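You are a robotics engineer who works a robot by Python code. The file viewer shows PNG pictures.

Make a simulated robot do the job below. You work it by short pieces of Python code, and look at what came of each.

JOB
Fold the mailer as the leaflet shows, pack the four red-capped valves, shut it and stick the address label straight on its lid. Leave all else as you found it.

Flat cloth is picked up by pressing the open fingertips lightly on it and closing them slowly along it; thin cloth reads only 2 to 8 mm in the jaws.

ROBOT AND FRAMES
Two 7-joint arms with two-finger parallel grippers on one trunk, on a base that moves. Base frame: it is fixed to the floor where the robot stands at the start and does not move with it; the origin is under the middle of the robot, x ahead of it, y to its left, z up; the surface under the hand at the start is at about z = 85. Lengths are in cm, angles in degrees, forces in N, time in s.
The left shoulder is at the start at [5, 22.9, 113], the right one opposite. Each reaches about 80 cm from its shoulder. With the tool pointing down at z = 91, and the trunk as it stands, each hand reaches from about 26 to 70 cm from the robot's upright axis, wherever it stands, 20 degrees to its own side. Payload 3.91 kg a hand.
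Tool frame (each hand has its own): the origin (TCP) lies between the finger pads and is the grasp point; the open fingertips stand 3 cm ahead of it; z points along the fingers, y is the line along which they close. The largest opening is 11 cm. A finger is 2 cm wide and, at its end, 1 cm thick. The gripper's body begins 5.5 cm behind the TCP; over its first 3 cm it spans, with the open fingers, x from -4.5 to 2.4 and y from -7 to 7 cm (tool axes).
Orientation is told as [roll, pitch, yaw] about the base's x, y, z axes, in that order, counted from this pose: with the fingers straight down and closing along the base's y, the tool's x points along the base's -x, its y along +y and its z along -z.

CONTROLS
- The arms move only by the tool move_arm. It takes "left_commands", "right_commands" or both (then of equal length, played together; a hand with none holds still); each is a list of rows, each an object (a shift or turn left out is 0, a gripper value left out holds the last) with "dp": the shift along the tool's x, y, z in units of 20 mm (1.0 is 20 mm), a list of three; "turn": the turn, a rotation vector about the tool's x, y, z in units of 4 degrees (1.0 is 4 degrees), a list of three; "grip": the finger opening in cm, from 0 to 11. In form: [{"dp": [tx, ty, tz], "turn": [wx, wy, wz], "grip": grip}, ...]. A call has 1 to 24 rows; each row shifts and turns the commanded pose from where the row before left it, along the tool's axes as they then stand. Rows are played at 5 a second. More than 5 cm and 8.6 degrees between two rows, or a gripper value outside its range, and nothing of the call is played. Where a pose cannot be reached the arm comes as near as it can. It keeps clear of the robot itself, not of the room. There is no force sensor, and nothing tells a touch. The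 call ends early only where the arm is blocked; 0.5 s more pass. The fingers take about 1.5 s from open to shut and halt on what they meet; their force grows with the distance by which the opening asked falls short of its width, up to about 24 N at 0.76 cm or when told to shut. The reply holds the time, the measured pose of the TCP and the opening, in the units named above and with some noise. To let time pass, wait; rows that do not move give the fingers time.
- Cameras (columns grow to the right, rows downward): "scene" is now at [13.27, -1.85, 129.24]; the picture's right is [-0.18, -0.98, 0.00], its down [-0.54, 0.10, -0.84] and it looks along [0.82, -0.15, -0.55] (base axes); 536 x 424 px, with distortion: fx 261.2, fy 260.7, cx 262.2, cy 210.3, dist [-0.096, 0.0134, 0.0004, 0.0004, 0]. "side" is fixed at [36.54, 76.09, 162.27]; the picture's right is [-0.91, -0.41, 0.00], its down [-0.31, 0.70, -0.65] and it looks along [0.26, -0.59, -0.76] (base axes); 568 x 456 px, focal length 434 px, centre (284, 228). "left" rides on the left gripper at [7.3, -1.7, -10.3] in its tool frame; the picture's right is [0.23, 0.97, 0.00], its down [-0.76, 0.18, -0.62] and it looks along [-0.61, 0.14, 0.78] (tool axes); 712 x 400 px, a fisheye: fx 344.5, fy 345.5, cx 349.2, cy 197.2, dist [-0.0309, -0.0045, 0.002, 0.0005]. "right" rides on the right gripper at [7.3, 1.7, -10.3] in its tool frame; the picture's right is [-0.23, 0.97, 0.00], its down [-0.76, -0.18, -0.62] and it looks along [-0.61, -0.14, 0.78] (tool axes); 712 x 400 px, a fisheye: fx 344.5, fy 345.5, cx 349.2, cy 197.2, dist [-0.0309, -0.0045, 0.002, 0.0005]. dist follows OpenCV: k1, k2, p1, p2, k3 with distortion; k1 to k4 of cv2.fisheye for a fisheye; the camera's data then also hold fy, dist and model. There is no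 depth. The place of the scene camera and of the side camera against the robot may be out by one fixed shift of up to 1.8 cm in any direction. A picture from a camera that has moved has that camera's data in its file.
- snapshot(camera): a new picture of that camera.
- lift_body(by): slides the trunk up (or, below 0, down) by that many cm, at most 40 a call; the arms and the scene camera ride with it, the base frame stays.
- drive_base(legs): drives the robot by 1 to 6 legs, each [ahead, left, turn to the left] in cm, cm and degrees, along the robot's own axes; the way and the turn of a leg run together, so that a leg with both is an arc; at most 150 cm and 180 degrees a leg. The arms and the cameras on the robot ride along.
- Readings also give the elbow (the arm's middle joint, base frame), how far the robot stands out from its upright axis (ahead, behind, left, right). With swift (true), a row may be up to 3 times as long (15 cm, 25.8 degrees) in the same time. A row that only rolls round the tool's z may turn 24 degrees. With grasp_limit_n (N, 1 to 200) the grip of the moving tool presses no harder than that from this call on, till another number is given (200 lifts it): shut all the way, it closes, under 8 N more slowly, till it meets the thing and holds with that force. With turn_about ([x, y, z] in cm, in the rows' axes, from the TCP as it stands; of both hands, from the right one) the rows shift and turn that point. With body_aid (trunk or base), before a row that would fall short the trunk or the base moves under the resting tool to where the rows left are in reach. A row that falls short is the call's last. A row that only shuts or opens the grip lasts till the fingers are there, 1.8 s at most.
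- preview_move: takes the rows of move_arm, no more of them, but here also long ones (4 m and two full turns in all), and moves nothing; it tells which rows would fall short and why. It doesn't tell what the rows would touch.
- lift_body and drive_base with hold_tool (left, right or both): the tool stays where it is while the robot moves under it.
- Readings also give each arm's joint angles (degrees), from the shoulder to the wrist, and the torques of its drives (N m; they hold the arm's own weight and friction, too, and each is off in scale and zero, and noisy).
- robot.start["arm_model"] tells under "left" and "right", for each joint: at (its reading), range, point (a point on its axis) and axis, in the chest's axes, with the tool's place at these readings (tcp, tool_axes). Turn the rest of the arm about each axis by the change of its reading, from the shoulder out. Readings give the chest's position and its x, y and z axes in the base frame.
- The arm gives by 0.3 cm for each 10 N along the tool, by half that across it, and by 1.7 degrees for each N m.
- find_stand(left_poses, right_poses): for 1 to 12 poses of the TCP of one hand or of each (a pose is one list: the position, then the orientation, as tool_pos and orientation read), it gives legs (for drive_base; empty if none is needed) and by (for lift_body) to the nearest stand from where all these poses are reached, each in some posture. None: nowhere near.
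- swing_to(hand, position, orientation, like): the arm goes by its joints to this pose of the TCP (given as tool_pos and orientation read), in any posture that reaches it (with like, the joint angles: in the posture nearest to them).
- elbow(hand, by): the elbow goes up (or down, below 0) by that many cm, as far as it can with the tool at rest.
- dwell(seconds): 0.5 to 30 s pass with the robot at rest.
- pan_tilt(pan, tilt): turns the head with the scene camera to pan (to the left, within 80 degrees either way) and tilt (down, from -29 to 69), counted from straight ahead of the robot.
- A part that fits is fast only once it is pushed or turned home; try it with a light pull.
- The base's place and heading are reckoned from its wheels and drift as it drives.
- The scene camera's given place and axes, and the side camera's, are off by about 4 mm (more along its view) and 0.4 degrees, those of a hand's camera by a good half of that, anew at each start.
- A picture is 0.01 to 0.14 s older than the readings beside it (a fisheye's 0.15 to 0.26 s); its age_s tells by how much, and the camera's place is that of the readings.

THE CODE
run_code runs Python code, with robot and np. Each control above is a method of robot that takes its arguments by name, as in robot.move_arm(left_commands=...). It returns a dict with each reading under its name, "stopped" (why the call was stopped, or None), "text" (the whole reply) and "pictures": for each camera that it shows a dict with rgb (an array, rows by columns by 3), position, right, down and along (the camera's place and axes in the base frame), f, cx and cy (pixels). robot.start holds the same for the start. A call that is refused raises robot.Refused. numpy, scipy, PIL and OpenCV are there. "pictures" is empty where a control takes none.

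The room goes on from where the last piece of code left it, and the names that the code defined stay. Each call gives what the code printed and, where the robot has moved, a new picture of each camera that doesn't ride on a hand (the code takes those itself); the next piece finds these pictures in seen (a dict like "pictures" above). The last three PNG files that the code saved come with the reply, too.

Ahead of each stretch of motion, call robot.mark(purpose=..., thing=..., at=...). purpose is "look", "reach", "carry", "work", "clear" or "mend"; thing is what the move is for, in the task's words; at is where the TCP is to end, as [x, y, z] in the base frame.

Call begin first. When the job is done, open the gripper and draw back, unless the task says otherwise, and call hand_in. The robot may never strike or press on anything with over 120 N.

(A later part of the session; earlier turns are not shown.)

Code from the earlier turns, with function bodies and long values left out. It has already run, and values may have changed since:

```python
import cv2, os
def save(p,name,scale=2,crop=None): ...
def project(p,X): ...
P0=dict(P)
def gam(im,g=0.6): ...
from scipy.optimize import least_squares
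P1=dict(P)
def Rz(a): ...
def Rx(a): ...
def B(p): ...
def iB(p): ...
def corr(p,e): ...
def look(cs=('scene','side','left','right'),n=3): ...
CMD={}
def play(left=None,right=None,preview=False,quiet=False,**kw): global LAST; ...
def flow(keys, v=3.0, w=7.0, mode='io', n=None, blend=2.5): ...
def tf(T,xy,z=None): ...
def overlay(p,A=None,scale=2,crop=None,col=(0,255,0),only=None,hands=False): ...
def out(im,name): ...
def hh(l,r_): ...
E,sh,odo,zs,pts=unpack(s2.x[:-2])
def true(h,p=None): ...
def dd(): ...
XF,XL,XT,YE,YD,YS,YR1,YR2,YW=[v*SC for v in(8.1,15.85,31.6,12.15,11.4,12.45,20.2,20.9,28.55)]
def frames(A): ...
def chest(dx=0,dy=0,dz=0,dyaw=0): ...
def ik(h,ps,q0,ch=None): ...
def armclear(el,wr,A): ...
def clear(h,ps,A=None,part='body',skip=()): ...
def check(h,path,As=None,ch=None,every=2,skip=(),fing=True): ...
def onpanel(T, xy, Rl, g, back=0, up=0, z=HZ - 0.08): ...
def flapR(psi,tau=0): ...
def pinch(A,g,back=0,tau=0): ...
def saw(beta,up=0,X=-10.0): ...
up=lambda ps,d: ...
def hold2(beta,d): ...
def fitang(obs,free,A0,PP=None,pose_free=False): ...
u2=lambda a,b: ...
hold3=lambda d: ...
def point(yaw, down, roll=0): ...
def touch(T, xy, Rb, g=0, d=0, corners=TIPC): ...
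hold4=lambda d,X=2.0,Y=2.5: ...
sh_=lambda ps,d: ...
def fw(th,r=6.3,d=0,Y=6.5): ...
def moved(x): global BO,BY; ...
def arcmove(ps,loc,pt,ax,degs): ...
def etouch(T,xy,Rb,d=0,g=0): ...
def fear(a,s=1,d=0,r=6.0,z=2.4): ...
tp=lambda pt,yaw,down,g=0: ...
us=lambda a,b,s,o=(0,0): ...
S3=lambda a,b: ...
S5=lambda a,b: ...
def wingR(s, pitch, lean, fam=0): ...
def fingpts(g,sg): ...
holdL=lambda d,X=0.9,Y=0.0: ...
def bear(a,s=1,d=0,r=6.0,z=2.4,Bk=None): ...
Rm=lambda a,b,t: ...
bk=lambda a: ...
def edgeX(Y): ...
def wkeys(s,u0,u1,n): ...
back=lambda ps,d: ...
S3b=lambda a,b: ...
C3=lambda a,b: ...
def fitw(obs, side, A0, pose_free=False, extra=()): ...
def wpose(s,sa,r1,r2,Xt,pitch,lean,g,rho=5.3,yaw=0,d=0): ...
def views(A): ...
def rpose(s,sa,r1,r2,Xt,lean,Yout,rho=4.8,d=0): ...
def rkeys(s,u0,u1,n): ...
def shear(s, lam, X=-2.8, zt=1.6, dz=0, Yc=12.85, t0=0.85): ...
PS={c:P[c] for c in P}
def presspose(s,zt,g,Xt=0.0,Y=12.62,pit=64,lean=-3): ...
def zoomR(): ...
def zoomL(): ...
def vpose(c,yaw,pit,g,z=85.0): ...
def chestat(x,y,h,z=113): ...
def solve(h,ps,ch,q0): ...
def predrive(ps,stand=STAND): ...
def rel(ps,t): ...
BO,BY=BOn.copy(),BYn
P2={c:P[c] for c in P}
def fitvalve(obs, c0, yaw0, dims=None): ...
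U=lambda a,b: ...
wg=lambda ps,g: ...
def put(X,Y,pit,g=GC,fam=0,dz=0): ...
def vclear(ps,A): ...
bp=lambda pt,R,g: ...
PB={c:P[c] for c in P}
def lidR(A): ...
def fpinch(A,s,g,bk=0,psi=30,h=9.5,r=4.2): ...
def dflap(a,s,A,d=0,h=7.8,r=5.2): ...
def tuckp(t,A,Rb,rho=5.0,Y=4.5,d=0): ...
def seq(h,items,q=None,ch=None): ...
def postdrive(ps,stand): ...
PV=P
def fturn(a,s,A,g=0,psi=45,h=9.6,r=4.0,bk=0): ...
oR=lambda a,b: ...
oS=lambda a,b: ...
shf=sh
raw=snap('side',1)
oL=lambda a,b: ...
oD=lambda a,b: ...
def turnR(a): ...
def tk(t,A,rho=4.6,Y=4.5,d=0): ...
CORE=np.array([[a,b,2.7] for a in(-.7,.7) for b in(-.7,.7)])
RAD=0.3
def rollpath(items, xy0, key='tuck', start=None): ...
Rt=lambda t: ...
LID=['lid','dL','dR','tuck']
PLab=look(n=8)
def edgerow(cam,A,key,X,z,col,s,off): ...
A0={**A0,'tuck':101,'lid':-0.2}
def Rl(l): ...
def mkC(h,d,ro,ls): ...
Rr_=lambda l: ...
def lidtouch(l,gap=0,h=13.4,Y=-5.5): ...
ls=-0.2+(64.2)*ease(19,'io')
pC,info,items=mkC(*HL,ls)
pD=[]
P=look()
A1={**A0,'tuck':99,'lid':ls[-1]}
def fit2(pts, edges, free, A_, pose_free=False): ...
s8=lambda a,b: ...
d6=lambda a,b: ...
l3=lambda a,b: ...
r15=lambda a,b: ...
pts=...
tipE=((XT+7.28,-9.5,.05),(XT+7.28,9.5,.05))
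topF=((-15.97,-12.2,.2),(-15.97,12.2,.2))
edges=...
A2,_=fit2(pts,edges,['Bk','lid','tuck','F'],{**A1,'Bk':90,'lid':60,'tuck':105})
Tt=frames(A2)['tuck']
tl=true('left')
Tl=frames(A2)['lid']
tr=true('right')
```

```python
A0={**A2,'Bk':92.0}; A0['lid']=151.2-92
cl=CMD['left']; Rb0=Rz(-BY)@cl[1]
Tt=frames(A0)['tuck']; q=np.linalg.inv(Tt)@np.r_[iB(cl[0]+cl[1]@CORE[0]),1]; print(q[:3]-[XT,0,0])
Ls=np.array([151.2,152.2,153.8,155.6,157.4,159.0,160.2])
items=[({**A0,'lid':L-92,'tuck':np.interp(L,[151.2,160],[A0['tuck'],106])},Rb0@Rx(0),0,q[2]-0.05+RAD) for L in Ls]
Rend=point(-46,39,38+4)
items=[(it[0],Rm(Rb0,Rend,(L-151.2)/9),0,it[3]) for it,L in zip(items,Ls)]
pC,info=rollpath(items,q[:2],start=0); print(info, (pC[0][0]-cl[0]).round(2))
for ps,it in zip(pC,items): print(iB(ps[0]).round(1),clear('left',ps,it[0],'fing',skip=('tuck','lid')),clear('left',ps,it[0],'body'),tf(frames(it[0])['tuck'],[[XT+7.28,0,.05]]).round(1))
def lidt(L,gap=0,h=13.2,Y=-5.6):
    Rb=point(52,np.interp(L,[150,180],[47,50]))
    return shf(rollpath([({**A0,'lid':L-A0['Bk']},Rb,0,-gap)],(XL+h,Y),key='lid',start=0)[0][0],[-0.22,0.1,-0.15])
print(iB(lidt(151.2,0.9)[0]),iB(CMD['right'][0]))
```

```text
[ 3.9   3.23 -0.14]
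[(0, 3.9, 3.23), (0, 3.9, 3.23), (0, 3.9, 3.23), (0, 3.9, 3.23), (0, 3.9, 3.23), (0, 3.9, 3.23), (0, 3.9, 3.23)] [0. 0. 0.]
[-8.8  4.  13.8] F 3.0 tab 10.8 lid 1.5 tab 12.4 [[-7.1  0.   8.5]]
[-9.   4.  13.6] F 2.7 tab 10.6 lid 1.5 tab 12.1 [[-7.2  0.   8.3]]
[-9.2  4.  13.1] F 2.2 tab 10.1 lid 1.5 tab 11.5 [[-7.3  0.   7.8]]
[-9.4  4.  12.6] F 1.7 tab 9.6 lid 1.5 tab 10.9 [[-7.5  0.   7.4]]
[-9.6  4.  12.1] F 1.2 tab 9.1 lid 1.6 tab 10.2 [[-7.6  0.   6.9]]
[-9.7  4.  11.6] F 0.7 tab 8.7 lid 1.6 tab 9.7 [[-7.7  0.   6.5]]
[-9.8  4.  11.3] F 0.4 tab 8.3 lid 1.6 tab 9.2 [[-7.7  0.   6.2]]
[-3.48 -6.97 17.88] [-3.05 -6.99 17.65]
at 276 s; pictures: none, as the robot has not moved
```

```python
pC=pC[1:]; LsR=list(Ls[1:]); gaps=[0.65,0.35,0.1,0,0,0]
pD=[lidt(L,g) for L,g in zip(LsR,gaps)]
waitL=tp([-5,15,15],-52,45)
e0=pC[-1]; e1=shf(e0,[-0.7,0.2,0.15]); e2=shf(e0,[-1.6,1.0,0.9]); e3=(e0[0]+Rz(BY)@[-2.2,5,4],Rm(e0[1],waitL[1],0.4),0)
pL2=[e1,e2]+flow([e2,e3,waitL],v=2.2,w=7,mode='o',n=8)
L2=[161,162.5,164.5,166.5,168.5,170,171.3,172.3,173,173.3]
pD2=[lidt(L) for L in L2]
for ps,L in zip(pL2,L2): print(clear('left',ps,{**A0,'lid':L-92,'tuck':95},'all'),end='; ')
print([float(hh(a,b)) for a,b in zip(pC+pL2,pD+pD2)])
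pv=play(left=pC+pL2,right=pD+pD2,preview=True)
if 'every row' in pv['text']:
    robot.mark(purpose='work',thing='mailer lid (tuck in behind the front wall)',at=list(map(float,pD2[-1][0])))
    r=play(left=pC+pL2,right=pD+pD2); dd()
    P=look()
    save(P['scene'],'a.png',5,(170,100,390,270)); save(P['side'],'b.png',6,(170,190,350,380)); save(P['right'],'c.png',1.5)
```

```text
tuck 0.2 tab 8.5; tuck 1.0 tab 9.2; tuck 1.6 tab 10.4; tuck 1.8 tab 11.5; tuck 2.2 tab 12.4; tuck 2.6 tab 12.9; lid 3.0 tab 13.3; lid 3.9 tab 13.7; dL 5.1 tab 14.1; dL 5.7 tab 14.3; [7.8, 7.7, 7.6, 7.6, 7.6, 7.6, 8.0, 8.7, 10.0, 11.5, 12.8, 13.9, 15.2, 16.6, 18.0, 18.7]
left hand would fall short: row 10 (row 10: joint 4 at its end (1 is at the shoulder); short by 1.0 cm and 3.0 degrees; another posture of the arm reaches the last pose; with body_aid the robot looks for a place from which the rows are in reach)
at 276 s; pictures: scene, side
```

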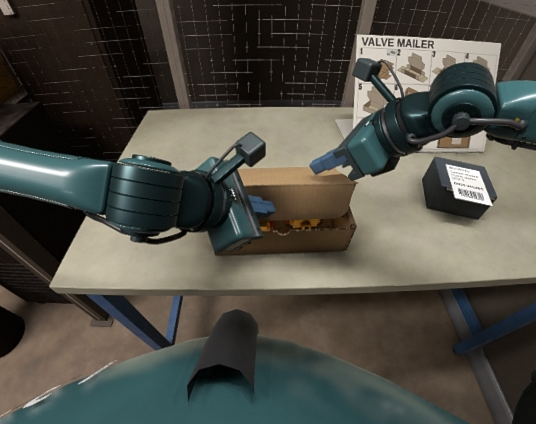

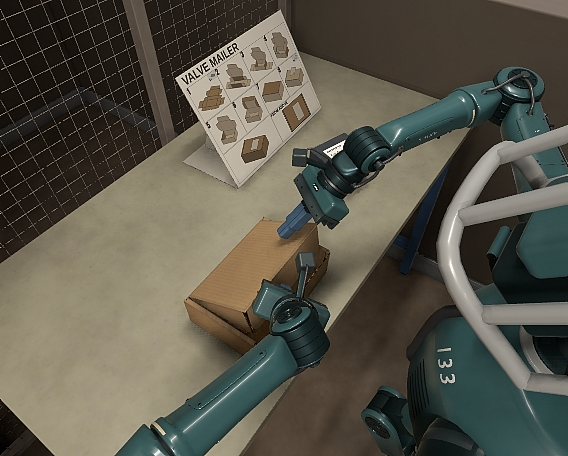

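```python
waitL=tp([-3,13,15],-62,52)
e1=shf(e0,[-0.7,0.1,0.2]); e2=(shf(e0,[-1.3,0.3,1.2])[0],Rm(e0[1],waitL[1],0.08),0); e3=(e0[0]+Rz(BY)@[-1.0,3,5.5],Rm(e0[1],waitL[1],0.5),0)
pL2=[e1,e2]+flow([e2,e3,waitL],v=2.2,w=7,mode='o',n=8)
check('left',pC+pL2,[{**A0,'lid':L-92,'tuck':106 if L<160.5 else 97} for L in LsR+L2],every=1)
pv=play(left=pC+pL2,right=pD+pD2,preview=True)
```

```text
0 [-9.   4.  13.6] body lid 1.5 tab 12.1 | fing tuck 0.1 tab 10.6 | arm 12.4 q [  94.   36. -100.  135. -138.   58.   39.] e0.0 el [-15.  44.  30.]
1 [-9.2  4.  13.1] body lid 1.5 tab 11.5 | fing tuck 0.0 tab 10.1 | arm 12.4 q [  94.   36. -100.  136. -141.   59.   38.] e0.0 el [-15.  44.  30.]
2 [-9.4  4.  12.6] body lid 1.5 tab 10.9 | fing tuck 0.1 tab 9.6 | arm 12.3 q [  93.   35. -102.  136. -143.   59.   38.] e0.0 el [-15.  44.  30.]
3 [-9.6  4.  12.1] body lid 1.6 tab 10.2 | fing tuck 0.1 tab 9.1 | arm 12.3 q [  93.   35. -103.  137. -145.   59.   37.] e0.0 el [-14.  44.  29.]
4 [-9.7  4.  11.6] body lid 1.6 tab 9.7 | fing tuck 0.2 tab 8.7 | arm 12.3 q [  92.   35. -104.  137. -148.   60.   36.] e0.0 el [-14.  44.  29.]
5 [-9.8  4.  11.3] body lid 1.6 tab 9.2 | fing tuck 0.2 tab 8.3 | arm 12.3 q [  92.   35. -104.  137. -149.   60.   36.] e0.0 el [-14.  44.  29.]
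6 [-10.5   4.1  11.5] body lid 2.3 tab 9.6 | fing tuck 0.2 tab 8.5 | arm 13.0 q [  92.   35. -104.  139. -149.   61.   36.] e0.0 el [-14.  44.  29.]
7 [-11.1   4.3  12.5] body lid 3.6 tab 11.0 | fing tuck 0.9 tab 9.5 | arm 14.3 q [  93.   35. -102.  140. -145.   62.   38.] e0.0 el [-14.  44.  30.]
8 [-11.    5.4  14.3] body lid 5.5 tab 13.4 | fing tuck 1.2 tab 11.2 | arm 15.8 q [  97.   38.  -99.  140. -134.   59.   37.] e0.0 el [-15.  45.  31.]
9 [-10.7   6.6  15.8] body lid 7.3 tab 15.4 | fing lid 1.8 tab 12.7 | arm 17.4 q [ 100.   42.  -97.  139. -124.   57.   35.] e0.0 el [-17.  47.  32.]
10 [-9.8  8.  16.7] body lid 8.6 tab 16.7 | fing tuck 2.8 tab 13.6 | arm 18.6 q [ 101.   45.  -96.  137. -116.   55.   32.] e0.0 el [-18.  48.  33.]
11 [-8.6  9.5 17. ] body lid 9.4 tab 17.3 | fing tuck 3.2 tab 13.9 | arm 19.2 q [ 102.   48.  -96.  135. -109.   53.   27.] e0.0 el [-19.  50.  33.]
12 [-7.1 11.1 17.1] body lid 10.1 tab 17.7 | fing tuck 3.7 tab 14.0 | arm 19.8 q [ 102.   51.  -96.  132. -102.   52.   21.] e0.0 el [-20.  51.  33.]
13 [-5.7 12.6 17.2] body lid 10.9 tab 18.2 | fing lid 4.3 tab 14.2 | arm 20.6 q [102.  54. -96. 128. -96.  51.  16.] e0.0 el [-21.  52.  33.]
14 [-4.4 14.  17.3] body lid 11.6 tab 18.7 | fing lid 4.8 tab 14.3 | arm 21.5 q [102.  55. -96. 125. -90.  52.  11.] e0.0 el [-22.  52.  32.]
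15 [-3.9 14.6 17.4] body lid 11.9 tab 18.9 | fing dL 5.2 tab 14.4 | arm 21.9 q [102.  56. -96. 123. -88.  52.   9.] e0.0 el [-22.  52.  32.]
every row is in reach
at 276 s; pictures: scene, side
```

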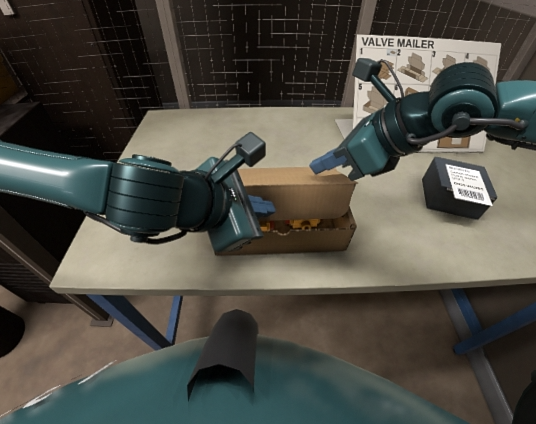

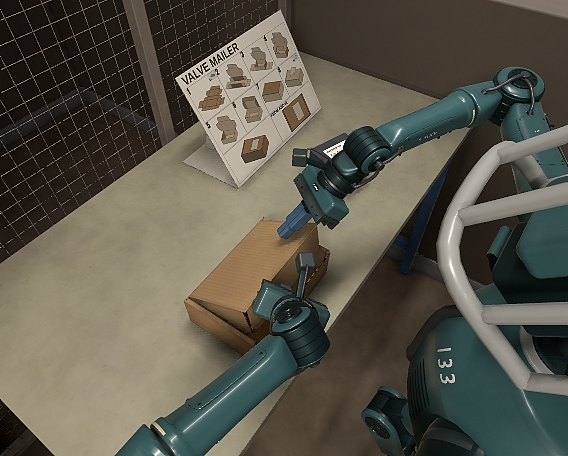

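```python
robot.mark(purpose='work',thing='mailer lid (tuck in behind the front wall)',at=list(map(float,pD2[-1][0])))
r=play(left=pC+pL2,right=pD+pD2); dd()
P=look()
save(P['scene'],'a.png',5,(170,100,390,270)); save(P['side'],'b.png',6,(170,190,350,380)); save(P['right'],'c.png',1.5)
```

```text
t 280.6 stopped None chest z 113.41
  left box [-3.81 14.58 17.36] err [ 0.06 -0.05 -0.  ] rot err [ 0.13 -0.02  0.21] gap 0.0 q [101.  56. -95. 123. -88.  53.  10.] elb [-22.  52.  32.]
  right box [-5.41 -6.84 12.42] err [0.16 0.06 0.05] rot err [0.07 0.04 0.12] gap 0.0 q [ 105.   58. -110.  129. -103.   41.   23.] elb [-26. -43.  32.]
left defl [ 0.04  0.03 -0.02] [ 0.02 -0.07  0.23] tq [9.87, -0.75, 5.47, -0.7, -0.19, -0.72, -0.02]
right defl [ 0.26 -0.03  0.04] [-0.09 -0.02  0.22] tq [9.28, -2.2, 5.14, 0.0, -0.22, -0.35, -0.11]
at 281 s; pictures: scene, side, a.png, b.png, c.png
```

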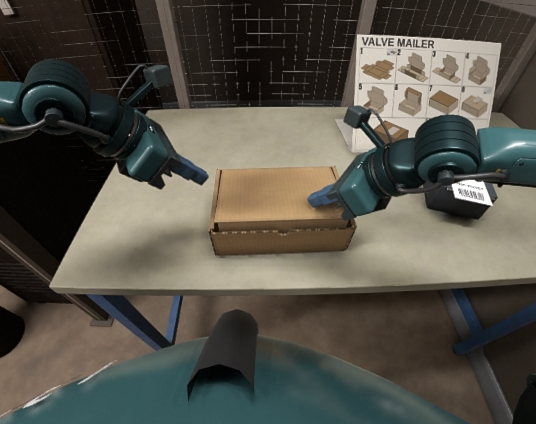

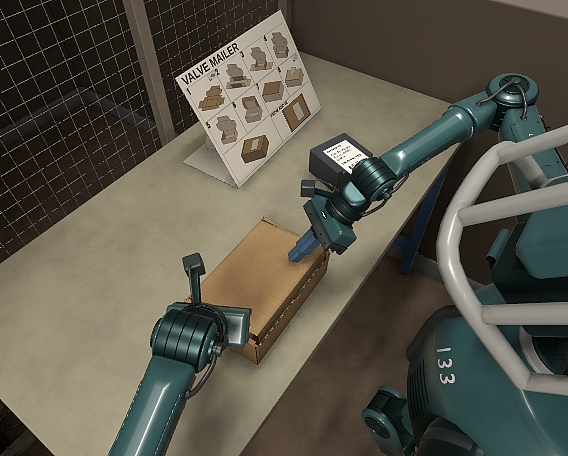

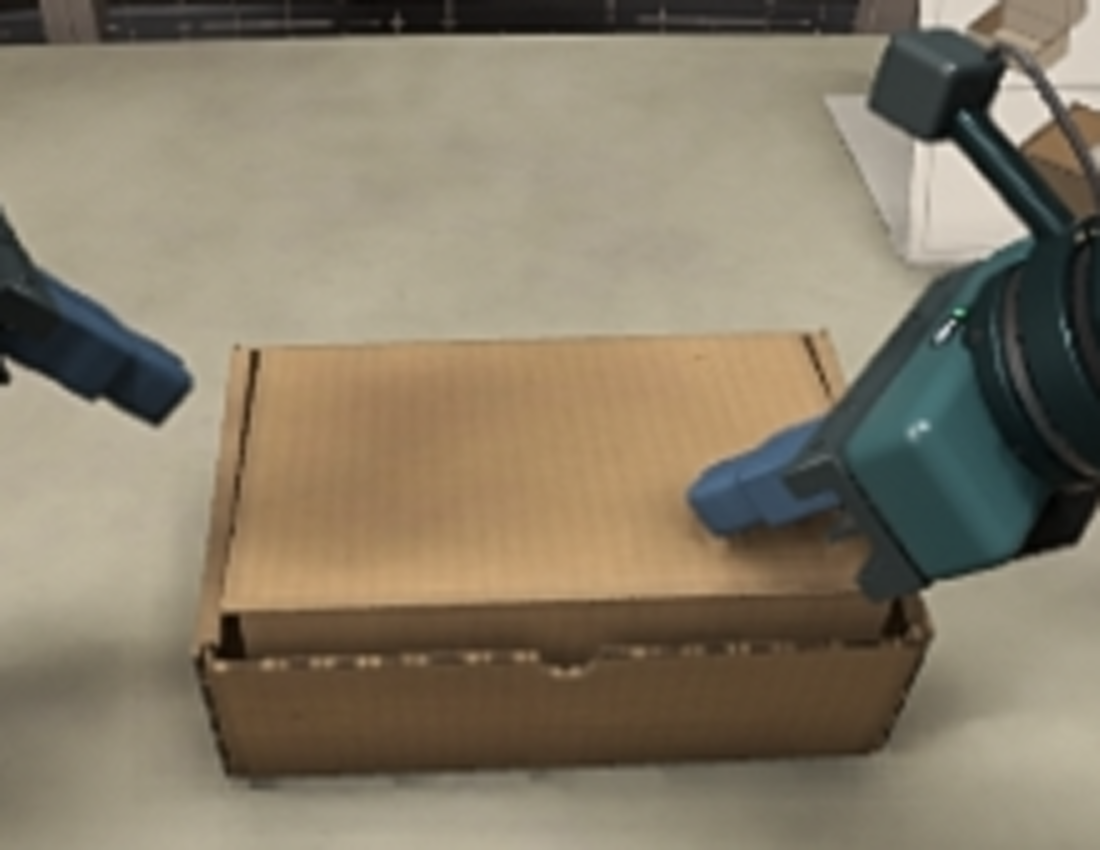

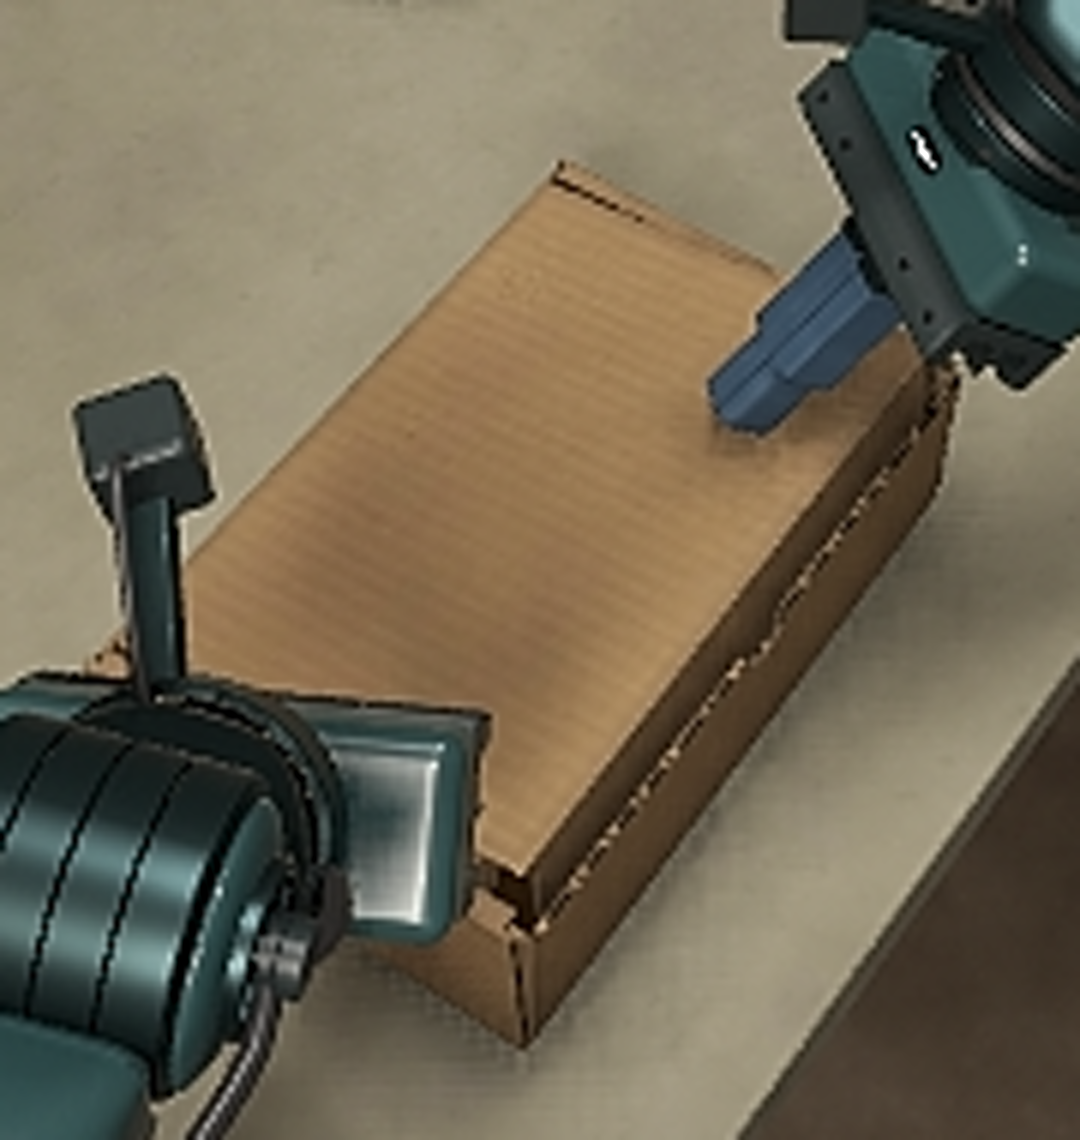

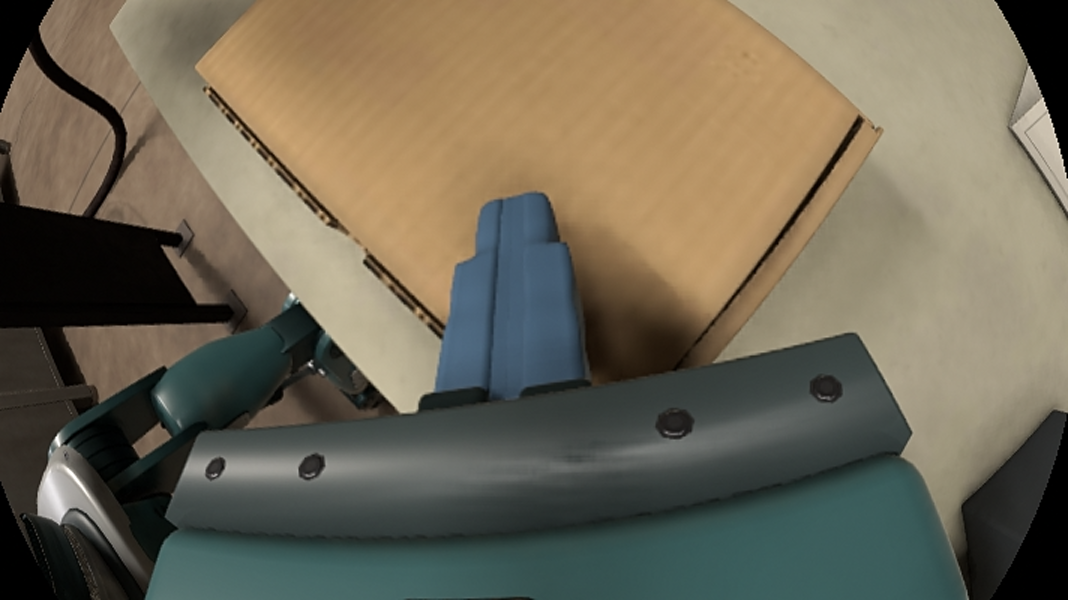

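```python
pH=[lidt(L) for L in (174.5,176.5,178.5,180.3,181.6,182.4)]
robot.mark(purpose='work',thing='mailer lid (press home)',at=list(map(float,pH[-1][0])))
r=play(right=pH); dd()
P=look(); tr=true('right'); print([iB(tr[0]+tr[1]@c).round(2) for c in CORE[:2]])
save(P['scene'],'a.png',6,(190,150,380,270)); save(P['side'],'b.png',6,(170,190,350,380)); save(P['left'],'c.png',1.5)
```

```text
t 282.0 stopped None chest z 113.42
  left box [-3.83 14.58 17.4 ] err [ 0.04 -0.05  0.04] rot err [ 0.13 -0.02  0.21] gap 0.0 q [101.  56. -95. 123. -88.  53.   9.] elb [-22.  52.  32.]
  right box [-5.51 -6.76 10.67] err [0.19 0.12 0.33] rot err [ 0.11 -0.18 -0.01] gap 0.0 q [ 102.   57. -111.  128. -107.   40.   25.] elb [-26. -43.  32.]
left defl [0.02 0.02 0.02] [ 0.03 -0.12  0.22] tq [8.86, -0.27, 5.45, -0.81, -0.11, -0.72, -0.03]
right defl [0.28 0.03 0.32] [ 0.04 -0.22  0.07] tq [7.44, -1.28, 3.44, 0.55, -0.05, -0.05, -0.1]
[array([-5.22, -5.47,  8.15]), array([-4.12, -6.33,  8.15])]
at 282 s; pictures: scene, side, a.png, b.png, c.png
```

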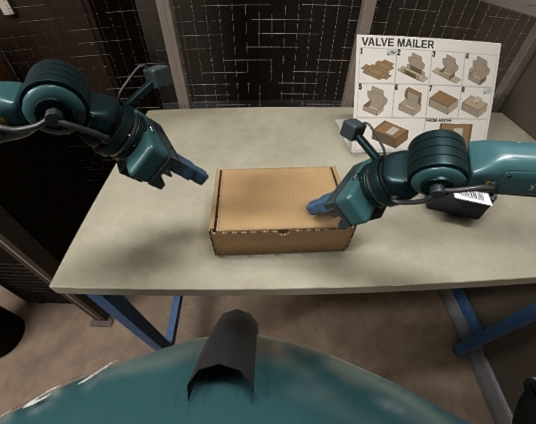

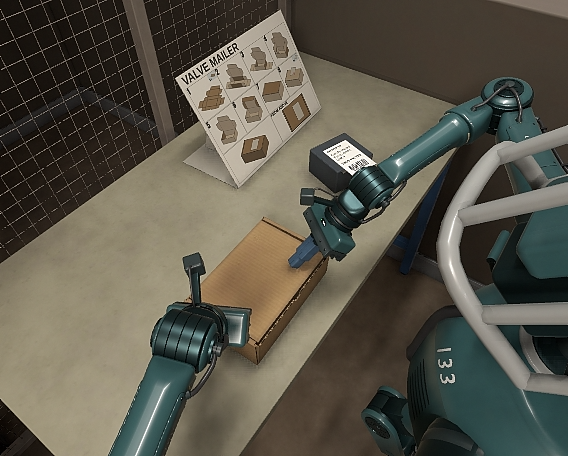

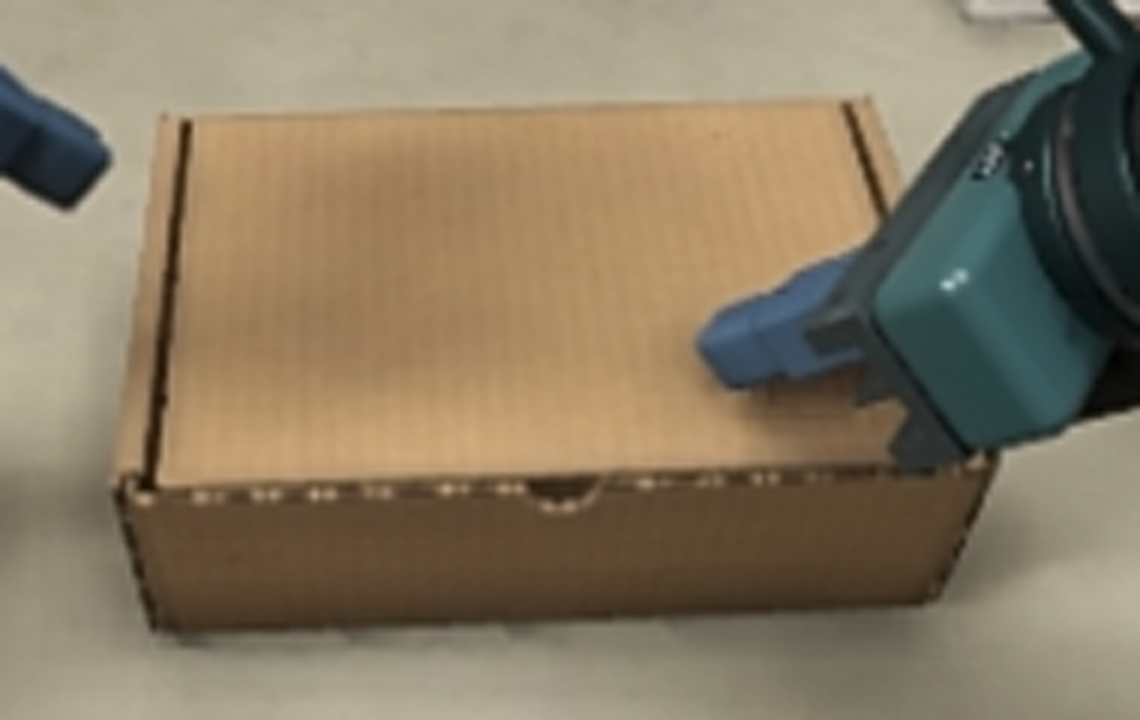

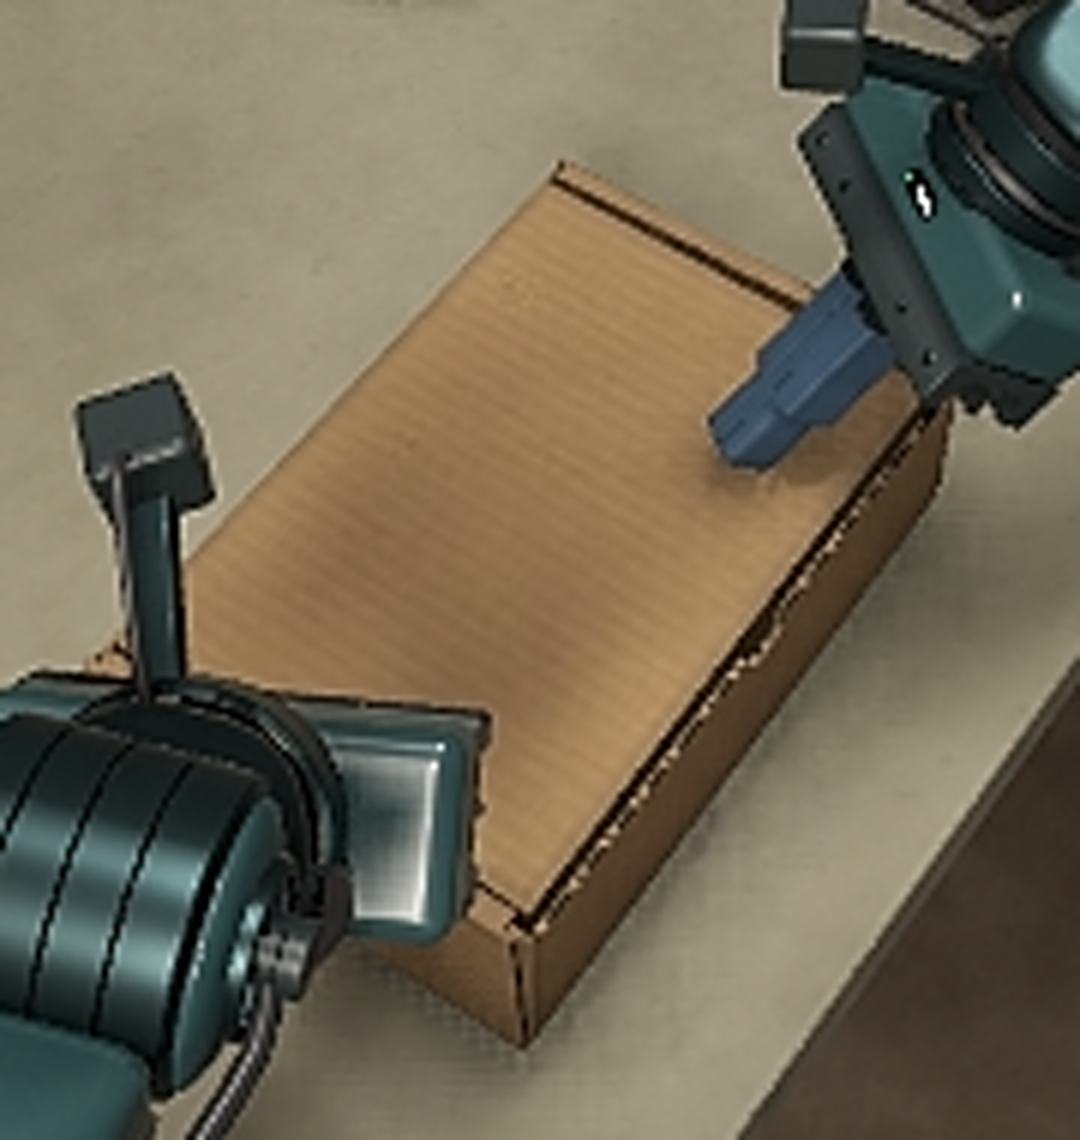

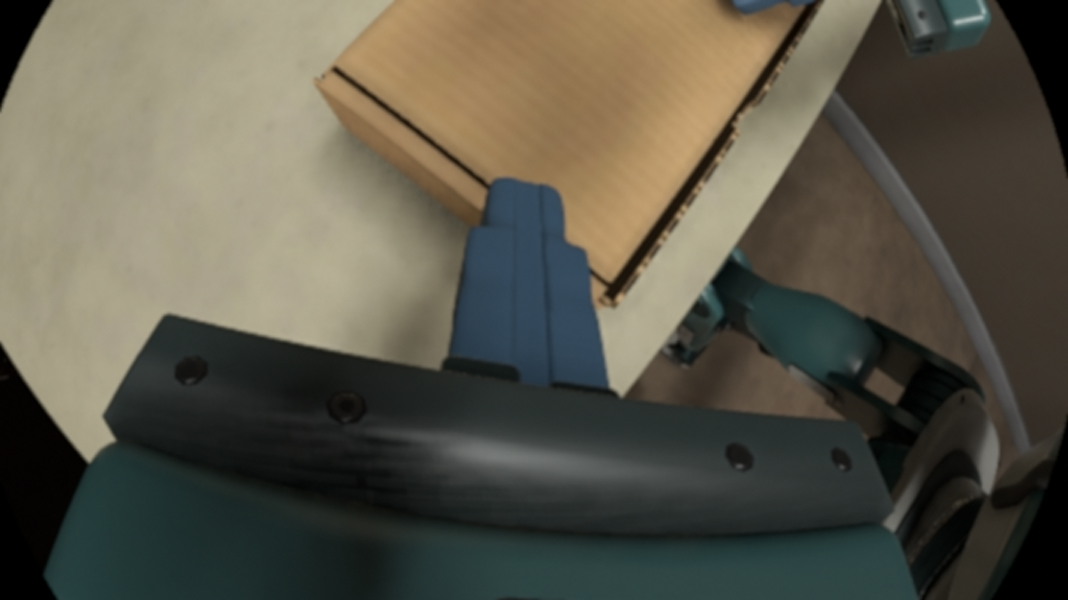

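```python
PH=P
save(PLab['right'],'a.png',6,(575,35,712,215)); save(PLab['scene'],'b.png',11,(415,145,505,225))
save(PB['right'],'c.png',1.5)
```

```text
at 282 s; pictures: a.png, b.png, c.png
```

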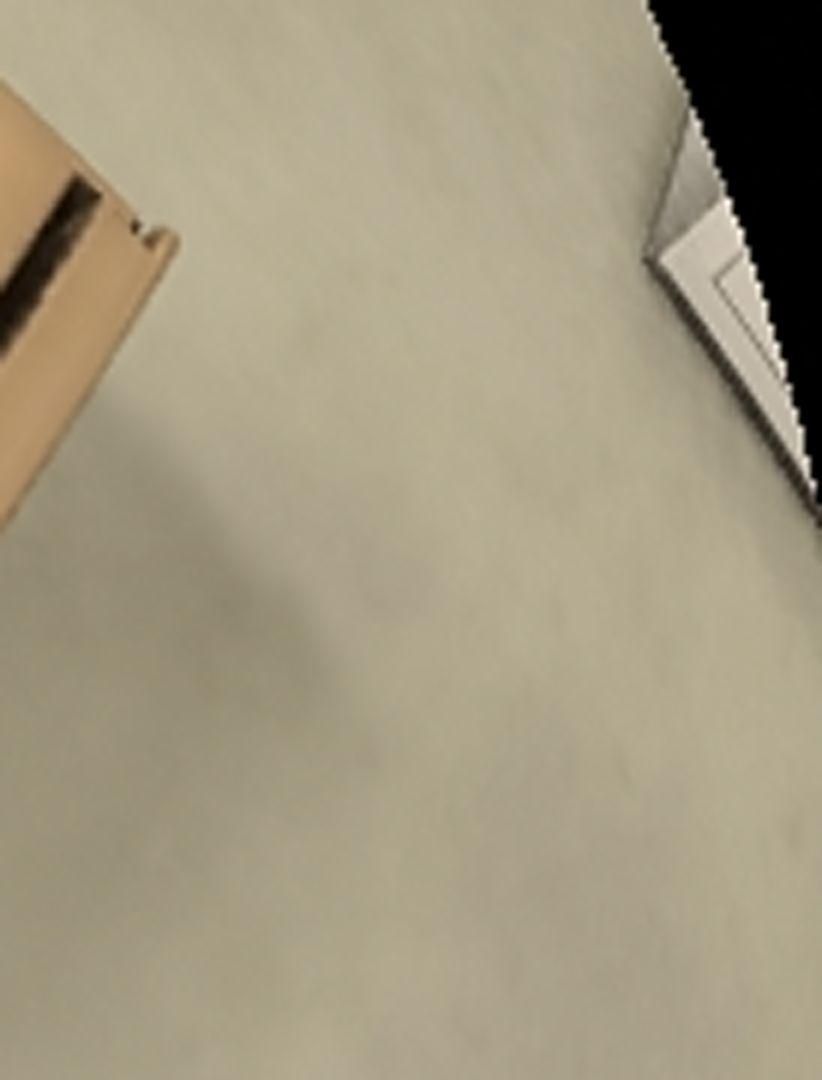

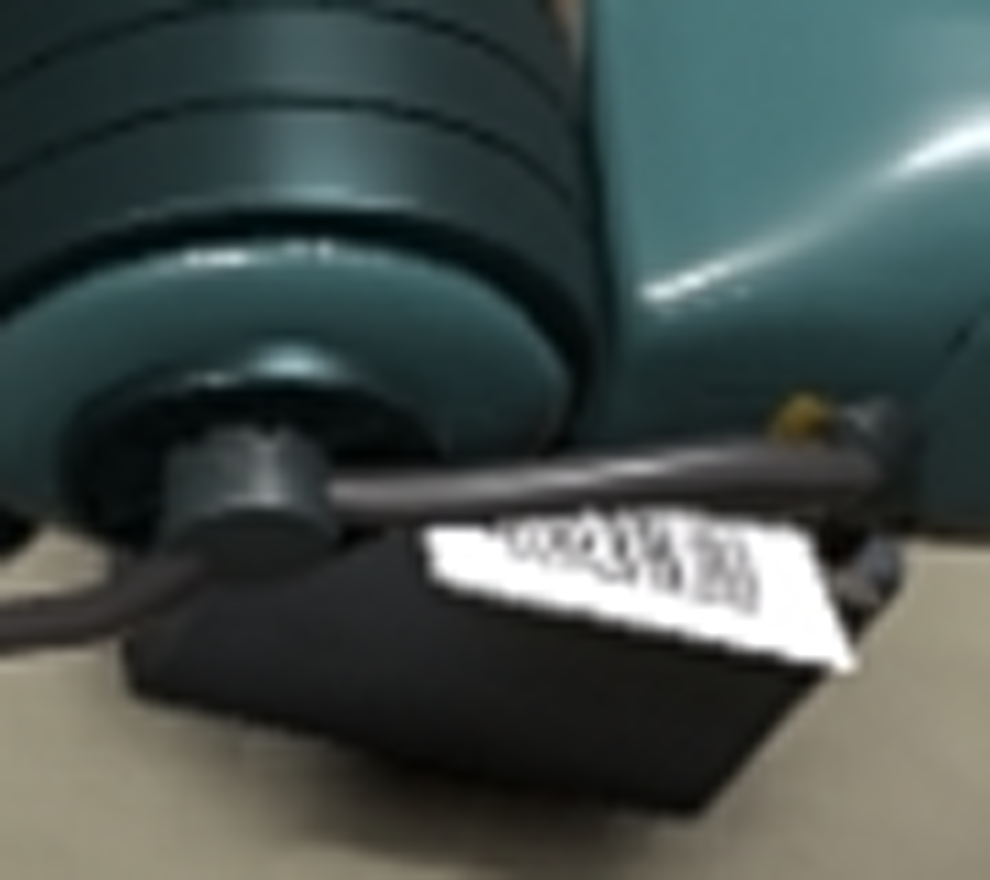

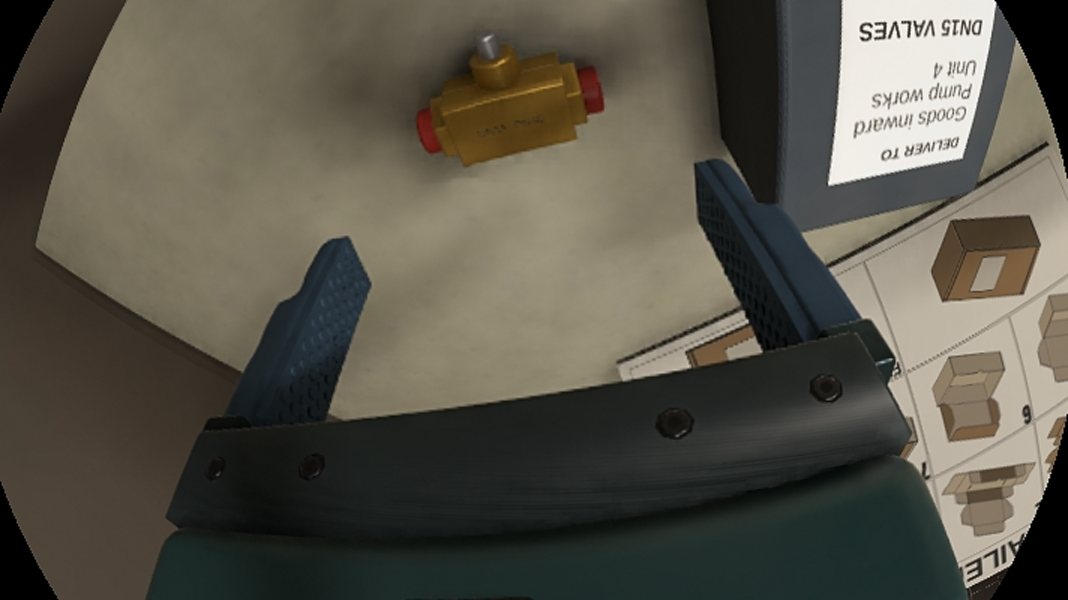

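```python
print(PV is P, PB is P, PB['side']['position'],P2['side']['position'],PS['side']['position'],P['side']['position'])
sh=PB['side']['position']-corr(raw,E['side'])['position']; print(sh)
P=look(n=6); PH=dict(P)
save(PH['side'],'a.png',11,(300,125,390,205)); save(P2['side'],'b.png',11,(300,125,390,205)); save(P2['right'],'c.png',1.5)
```

```text
True False [ 36.37  75.17 163.31] [ 36.37  75.17 163.31] [ 36.37  75.17 163.31] [ 36.49  75.26 163.46]
[-0.29 -1.01  0.89]
at 282 s; pictures: a.png, b.png, c.png
```

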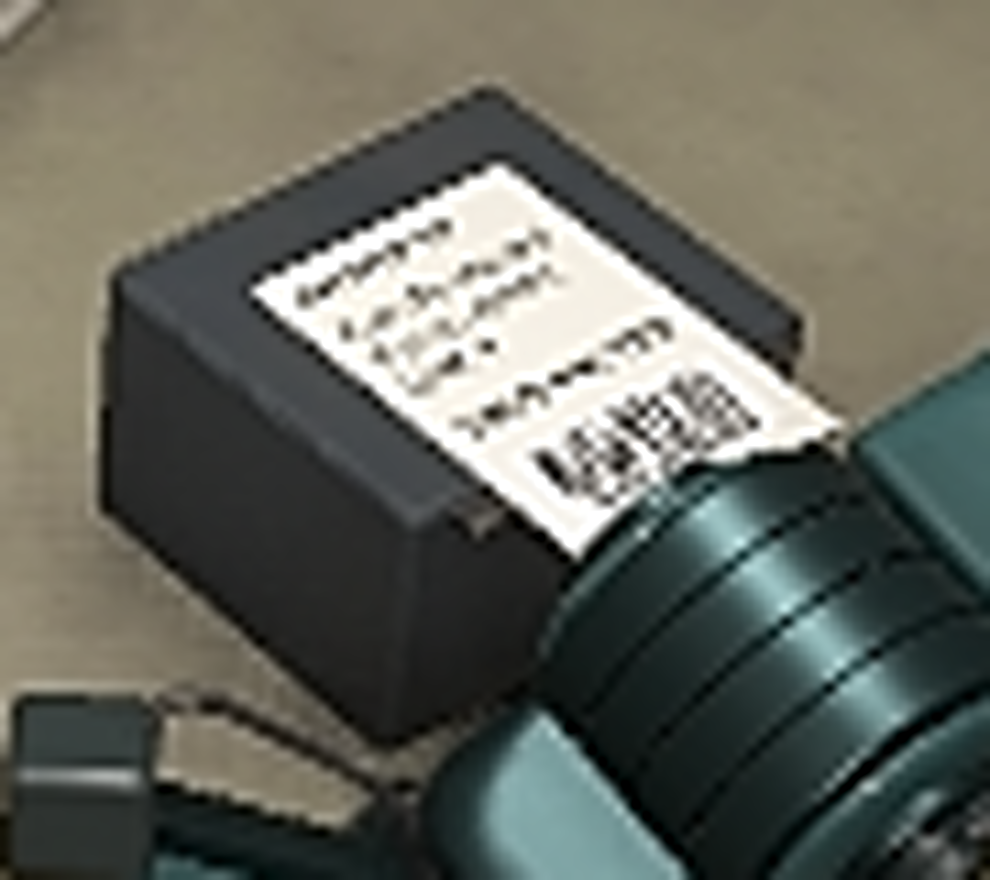

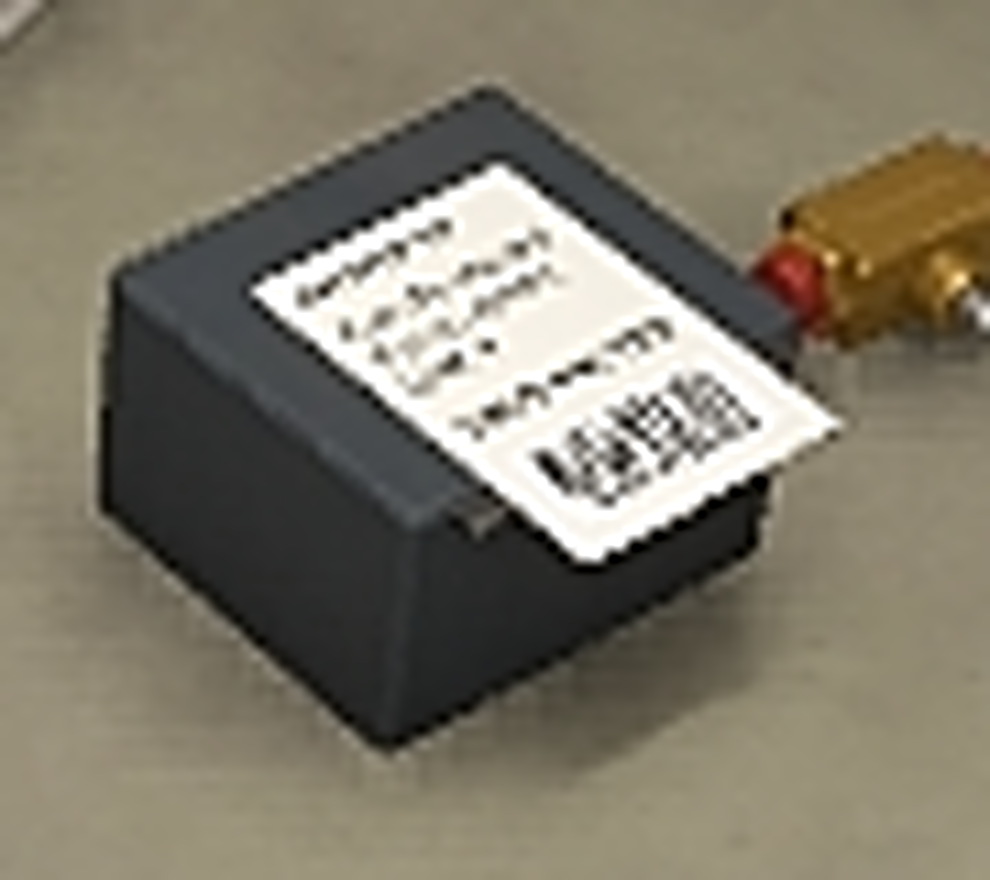

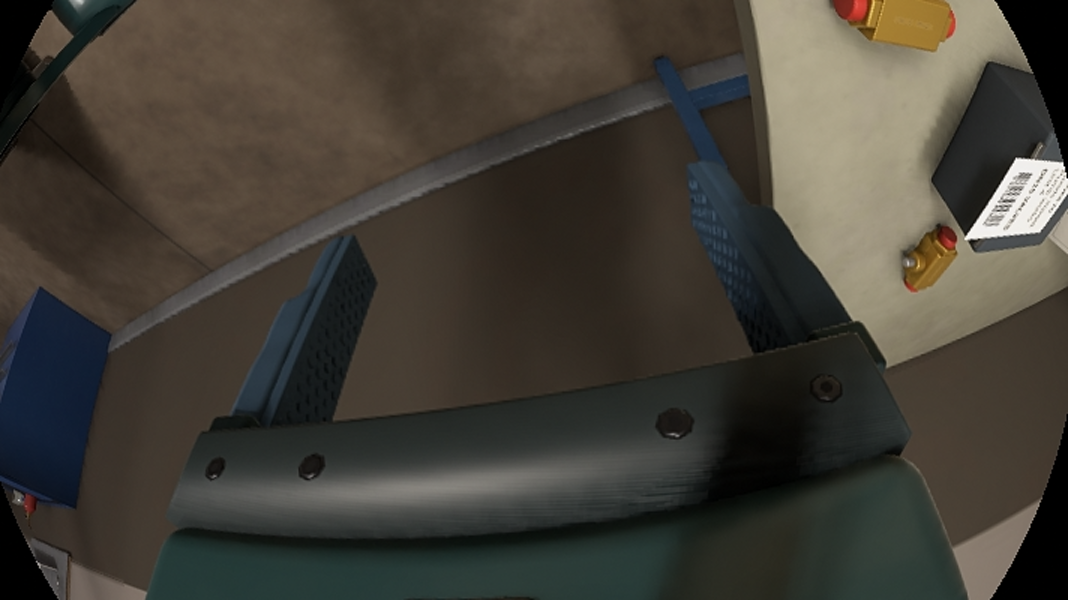

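```python
save(P2['scene'],'a.png',11,(395,135,495,225)); save(P0['scene'],'b.png',3); save(P1['scene'],'c.png',3)
print(P2['scene']['position'])
```

```text
[ 13.51  49.29 128.94]
at 282 s; pictures: a.png, b.png, c.png
```

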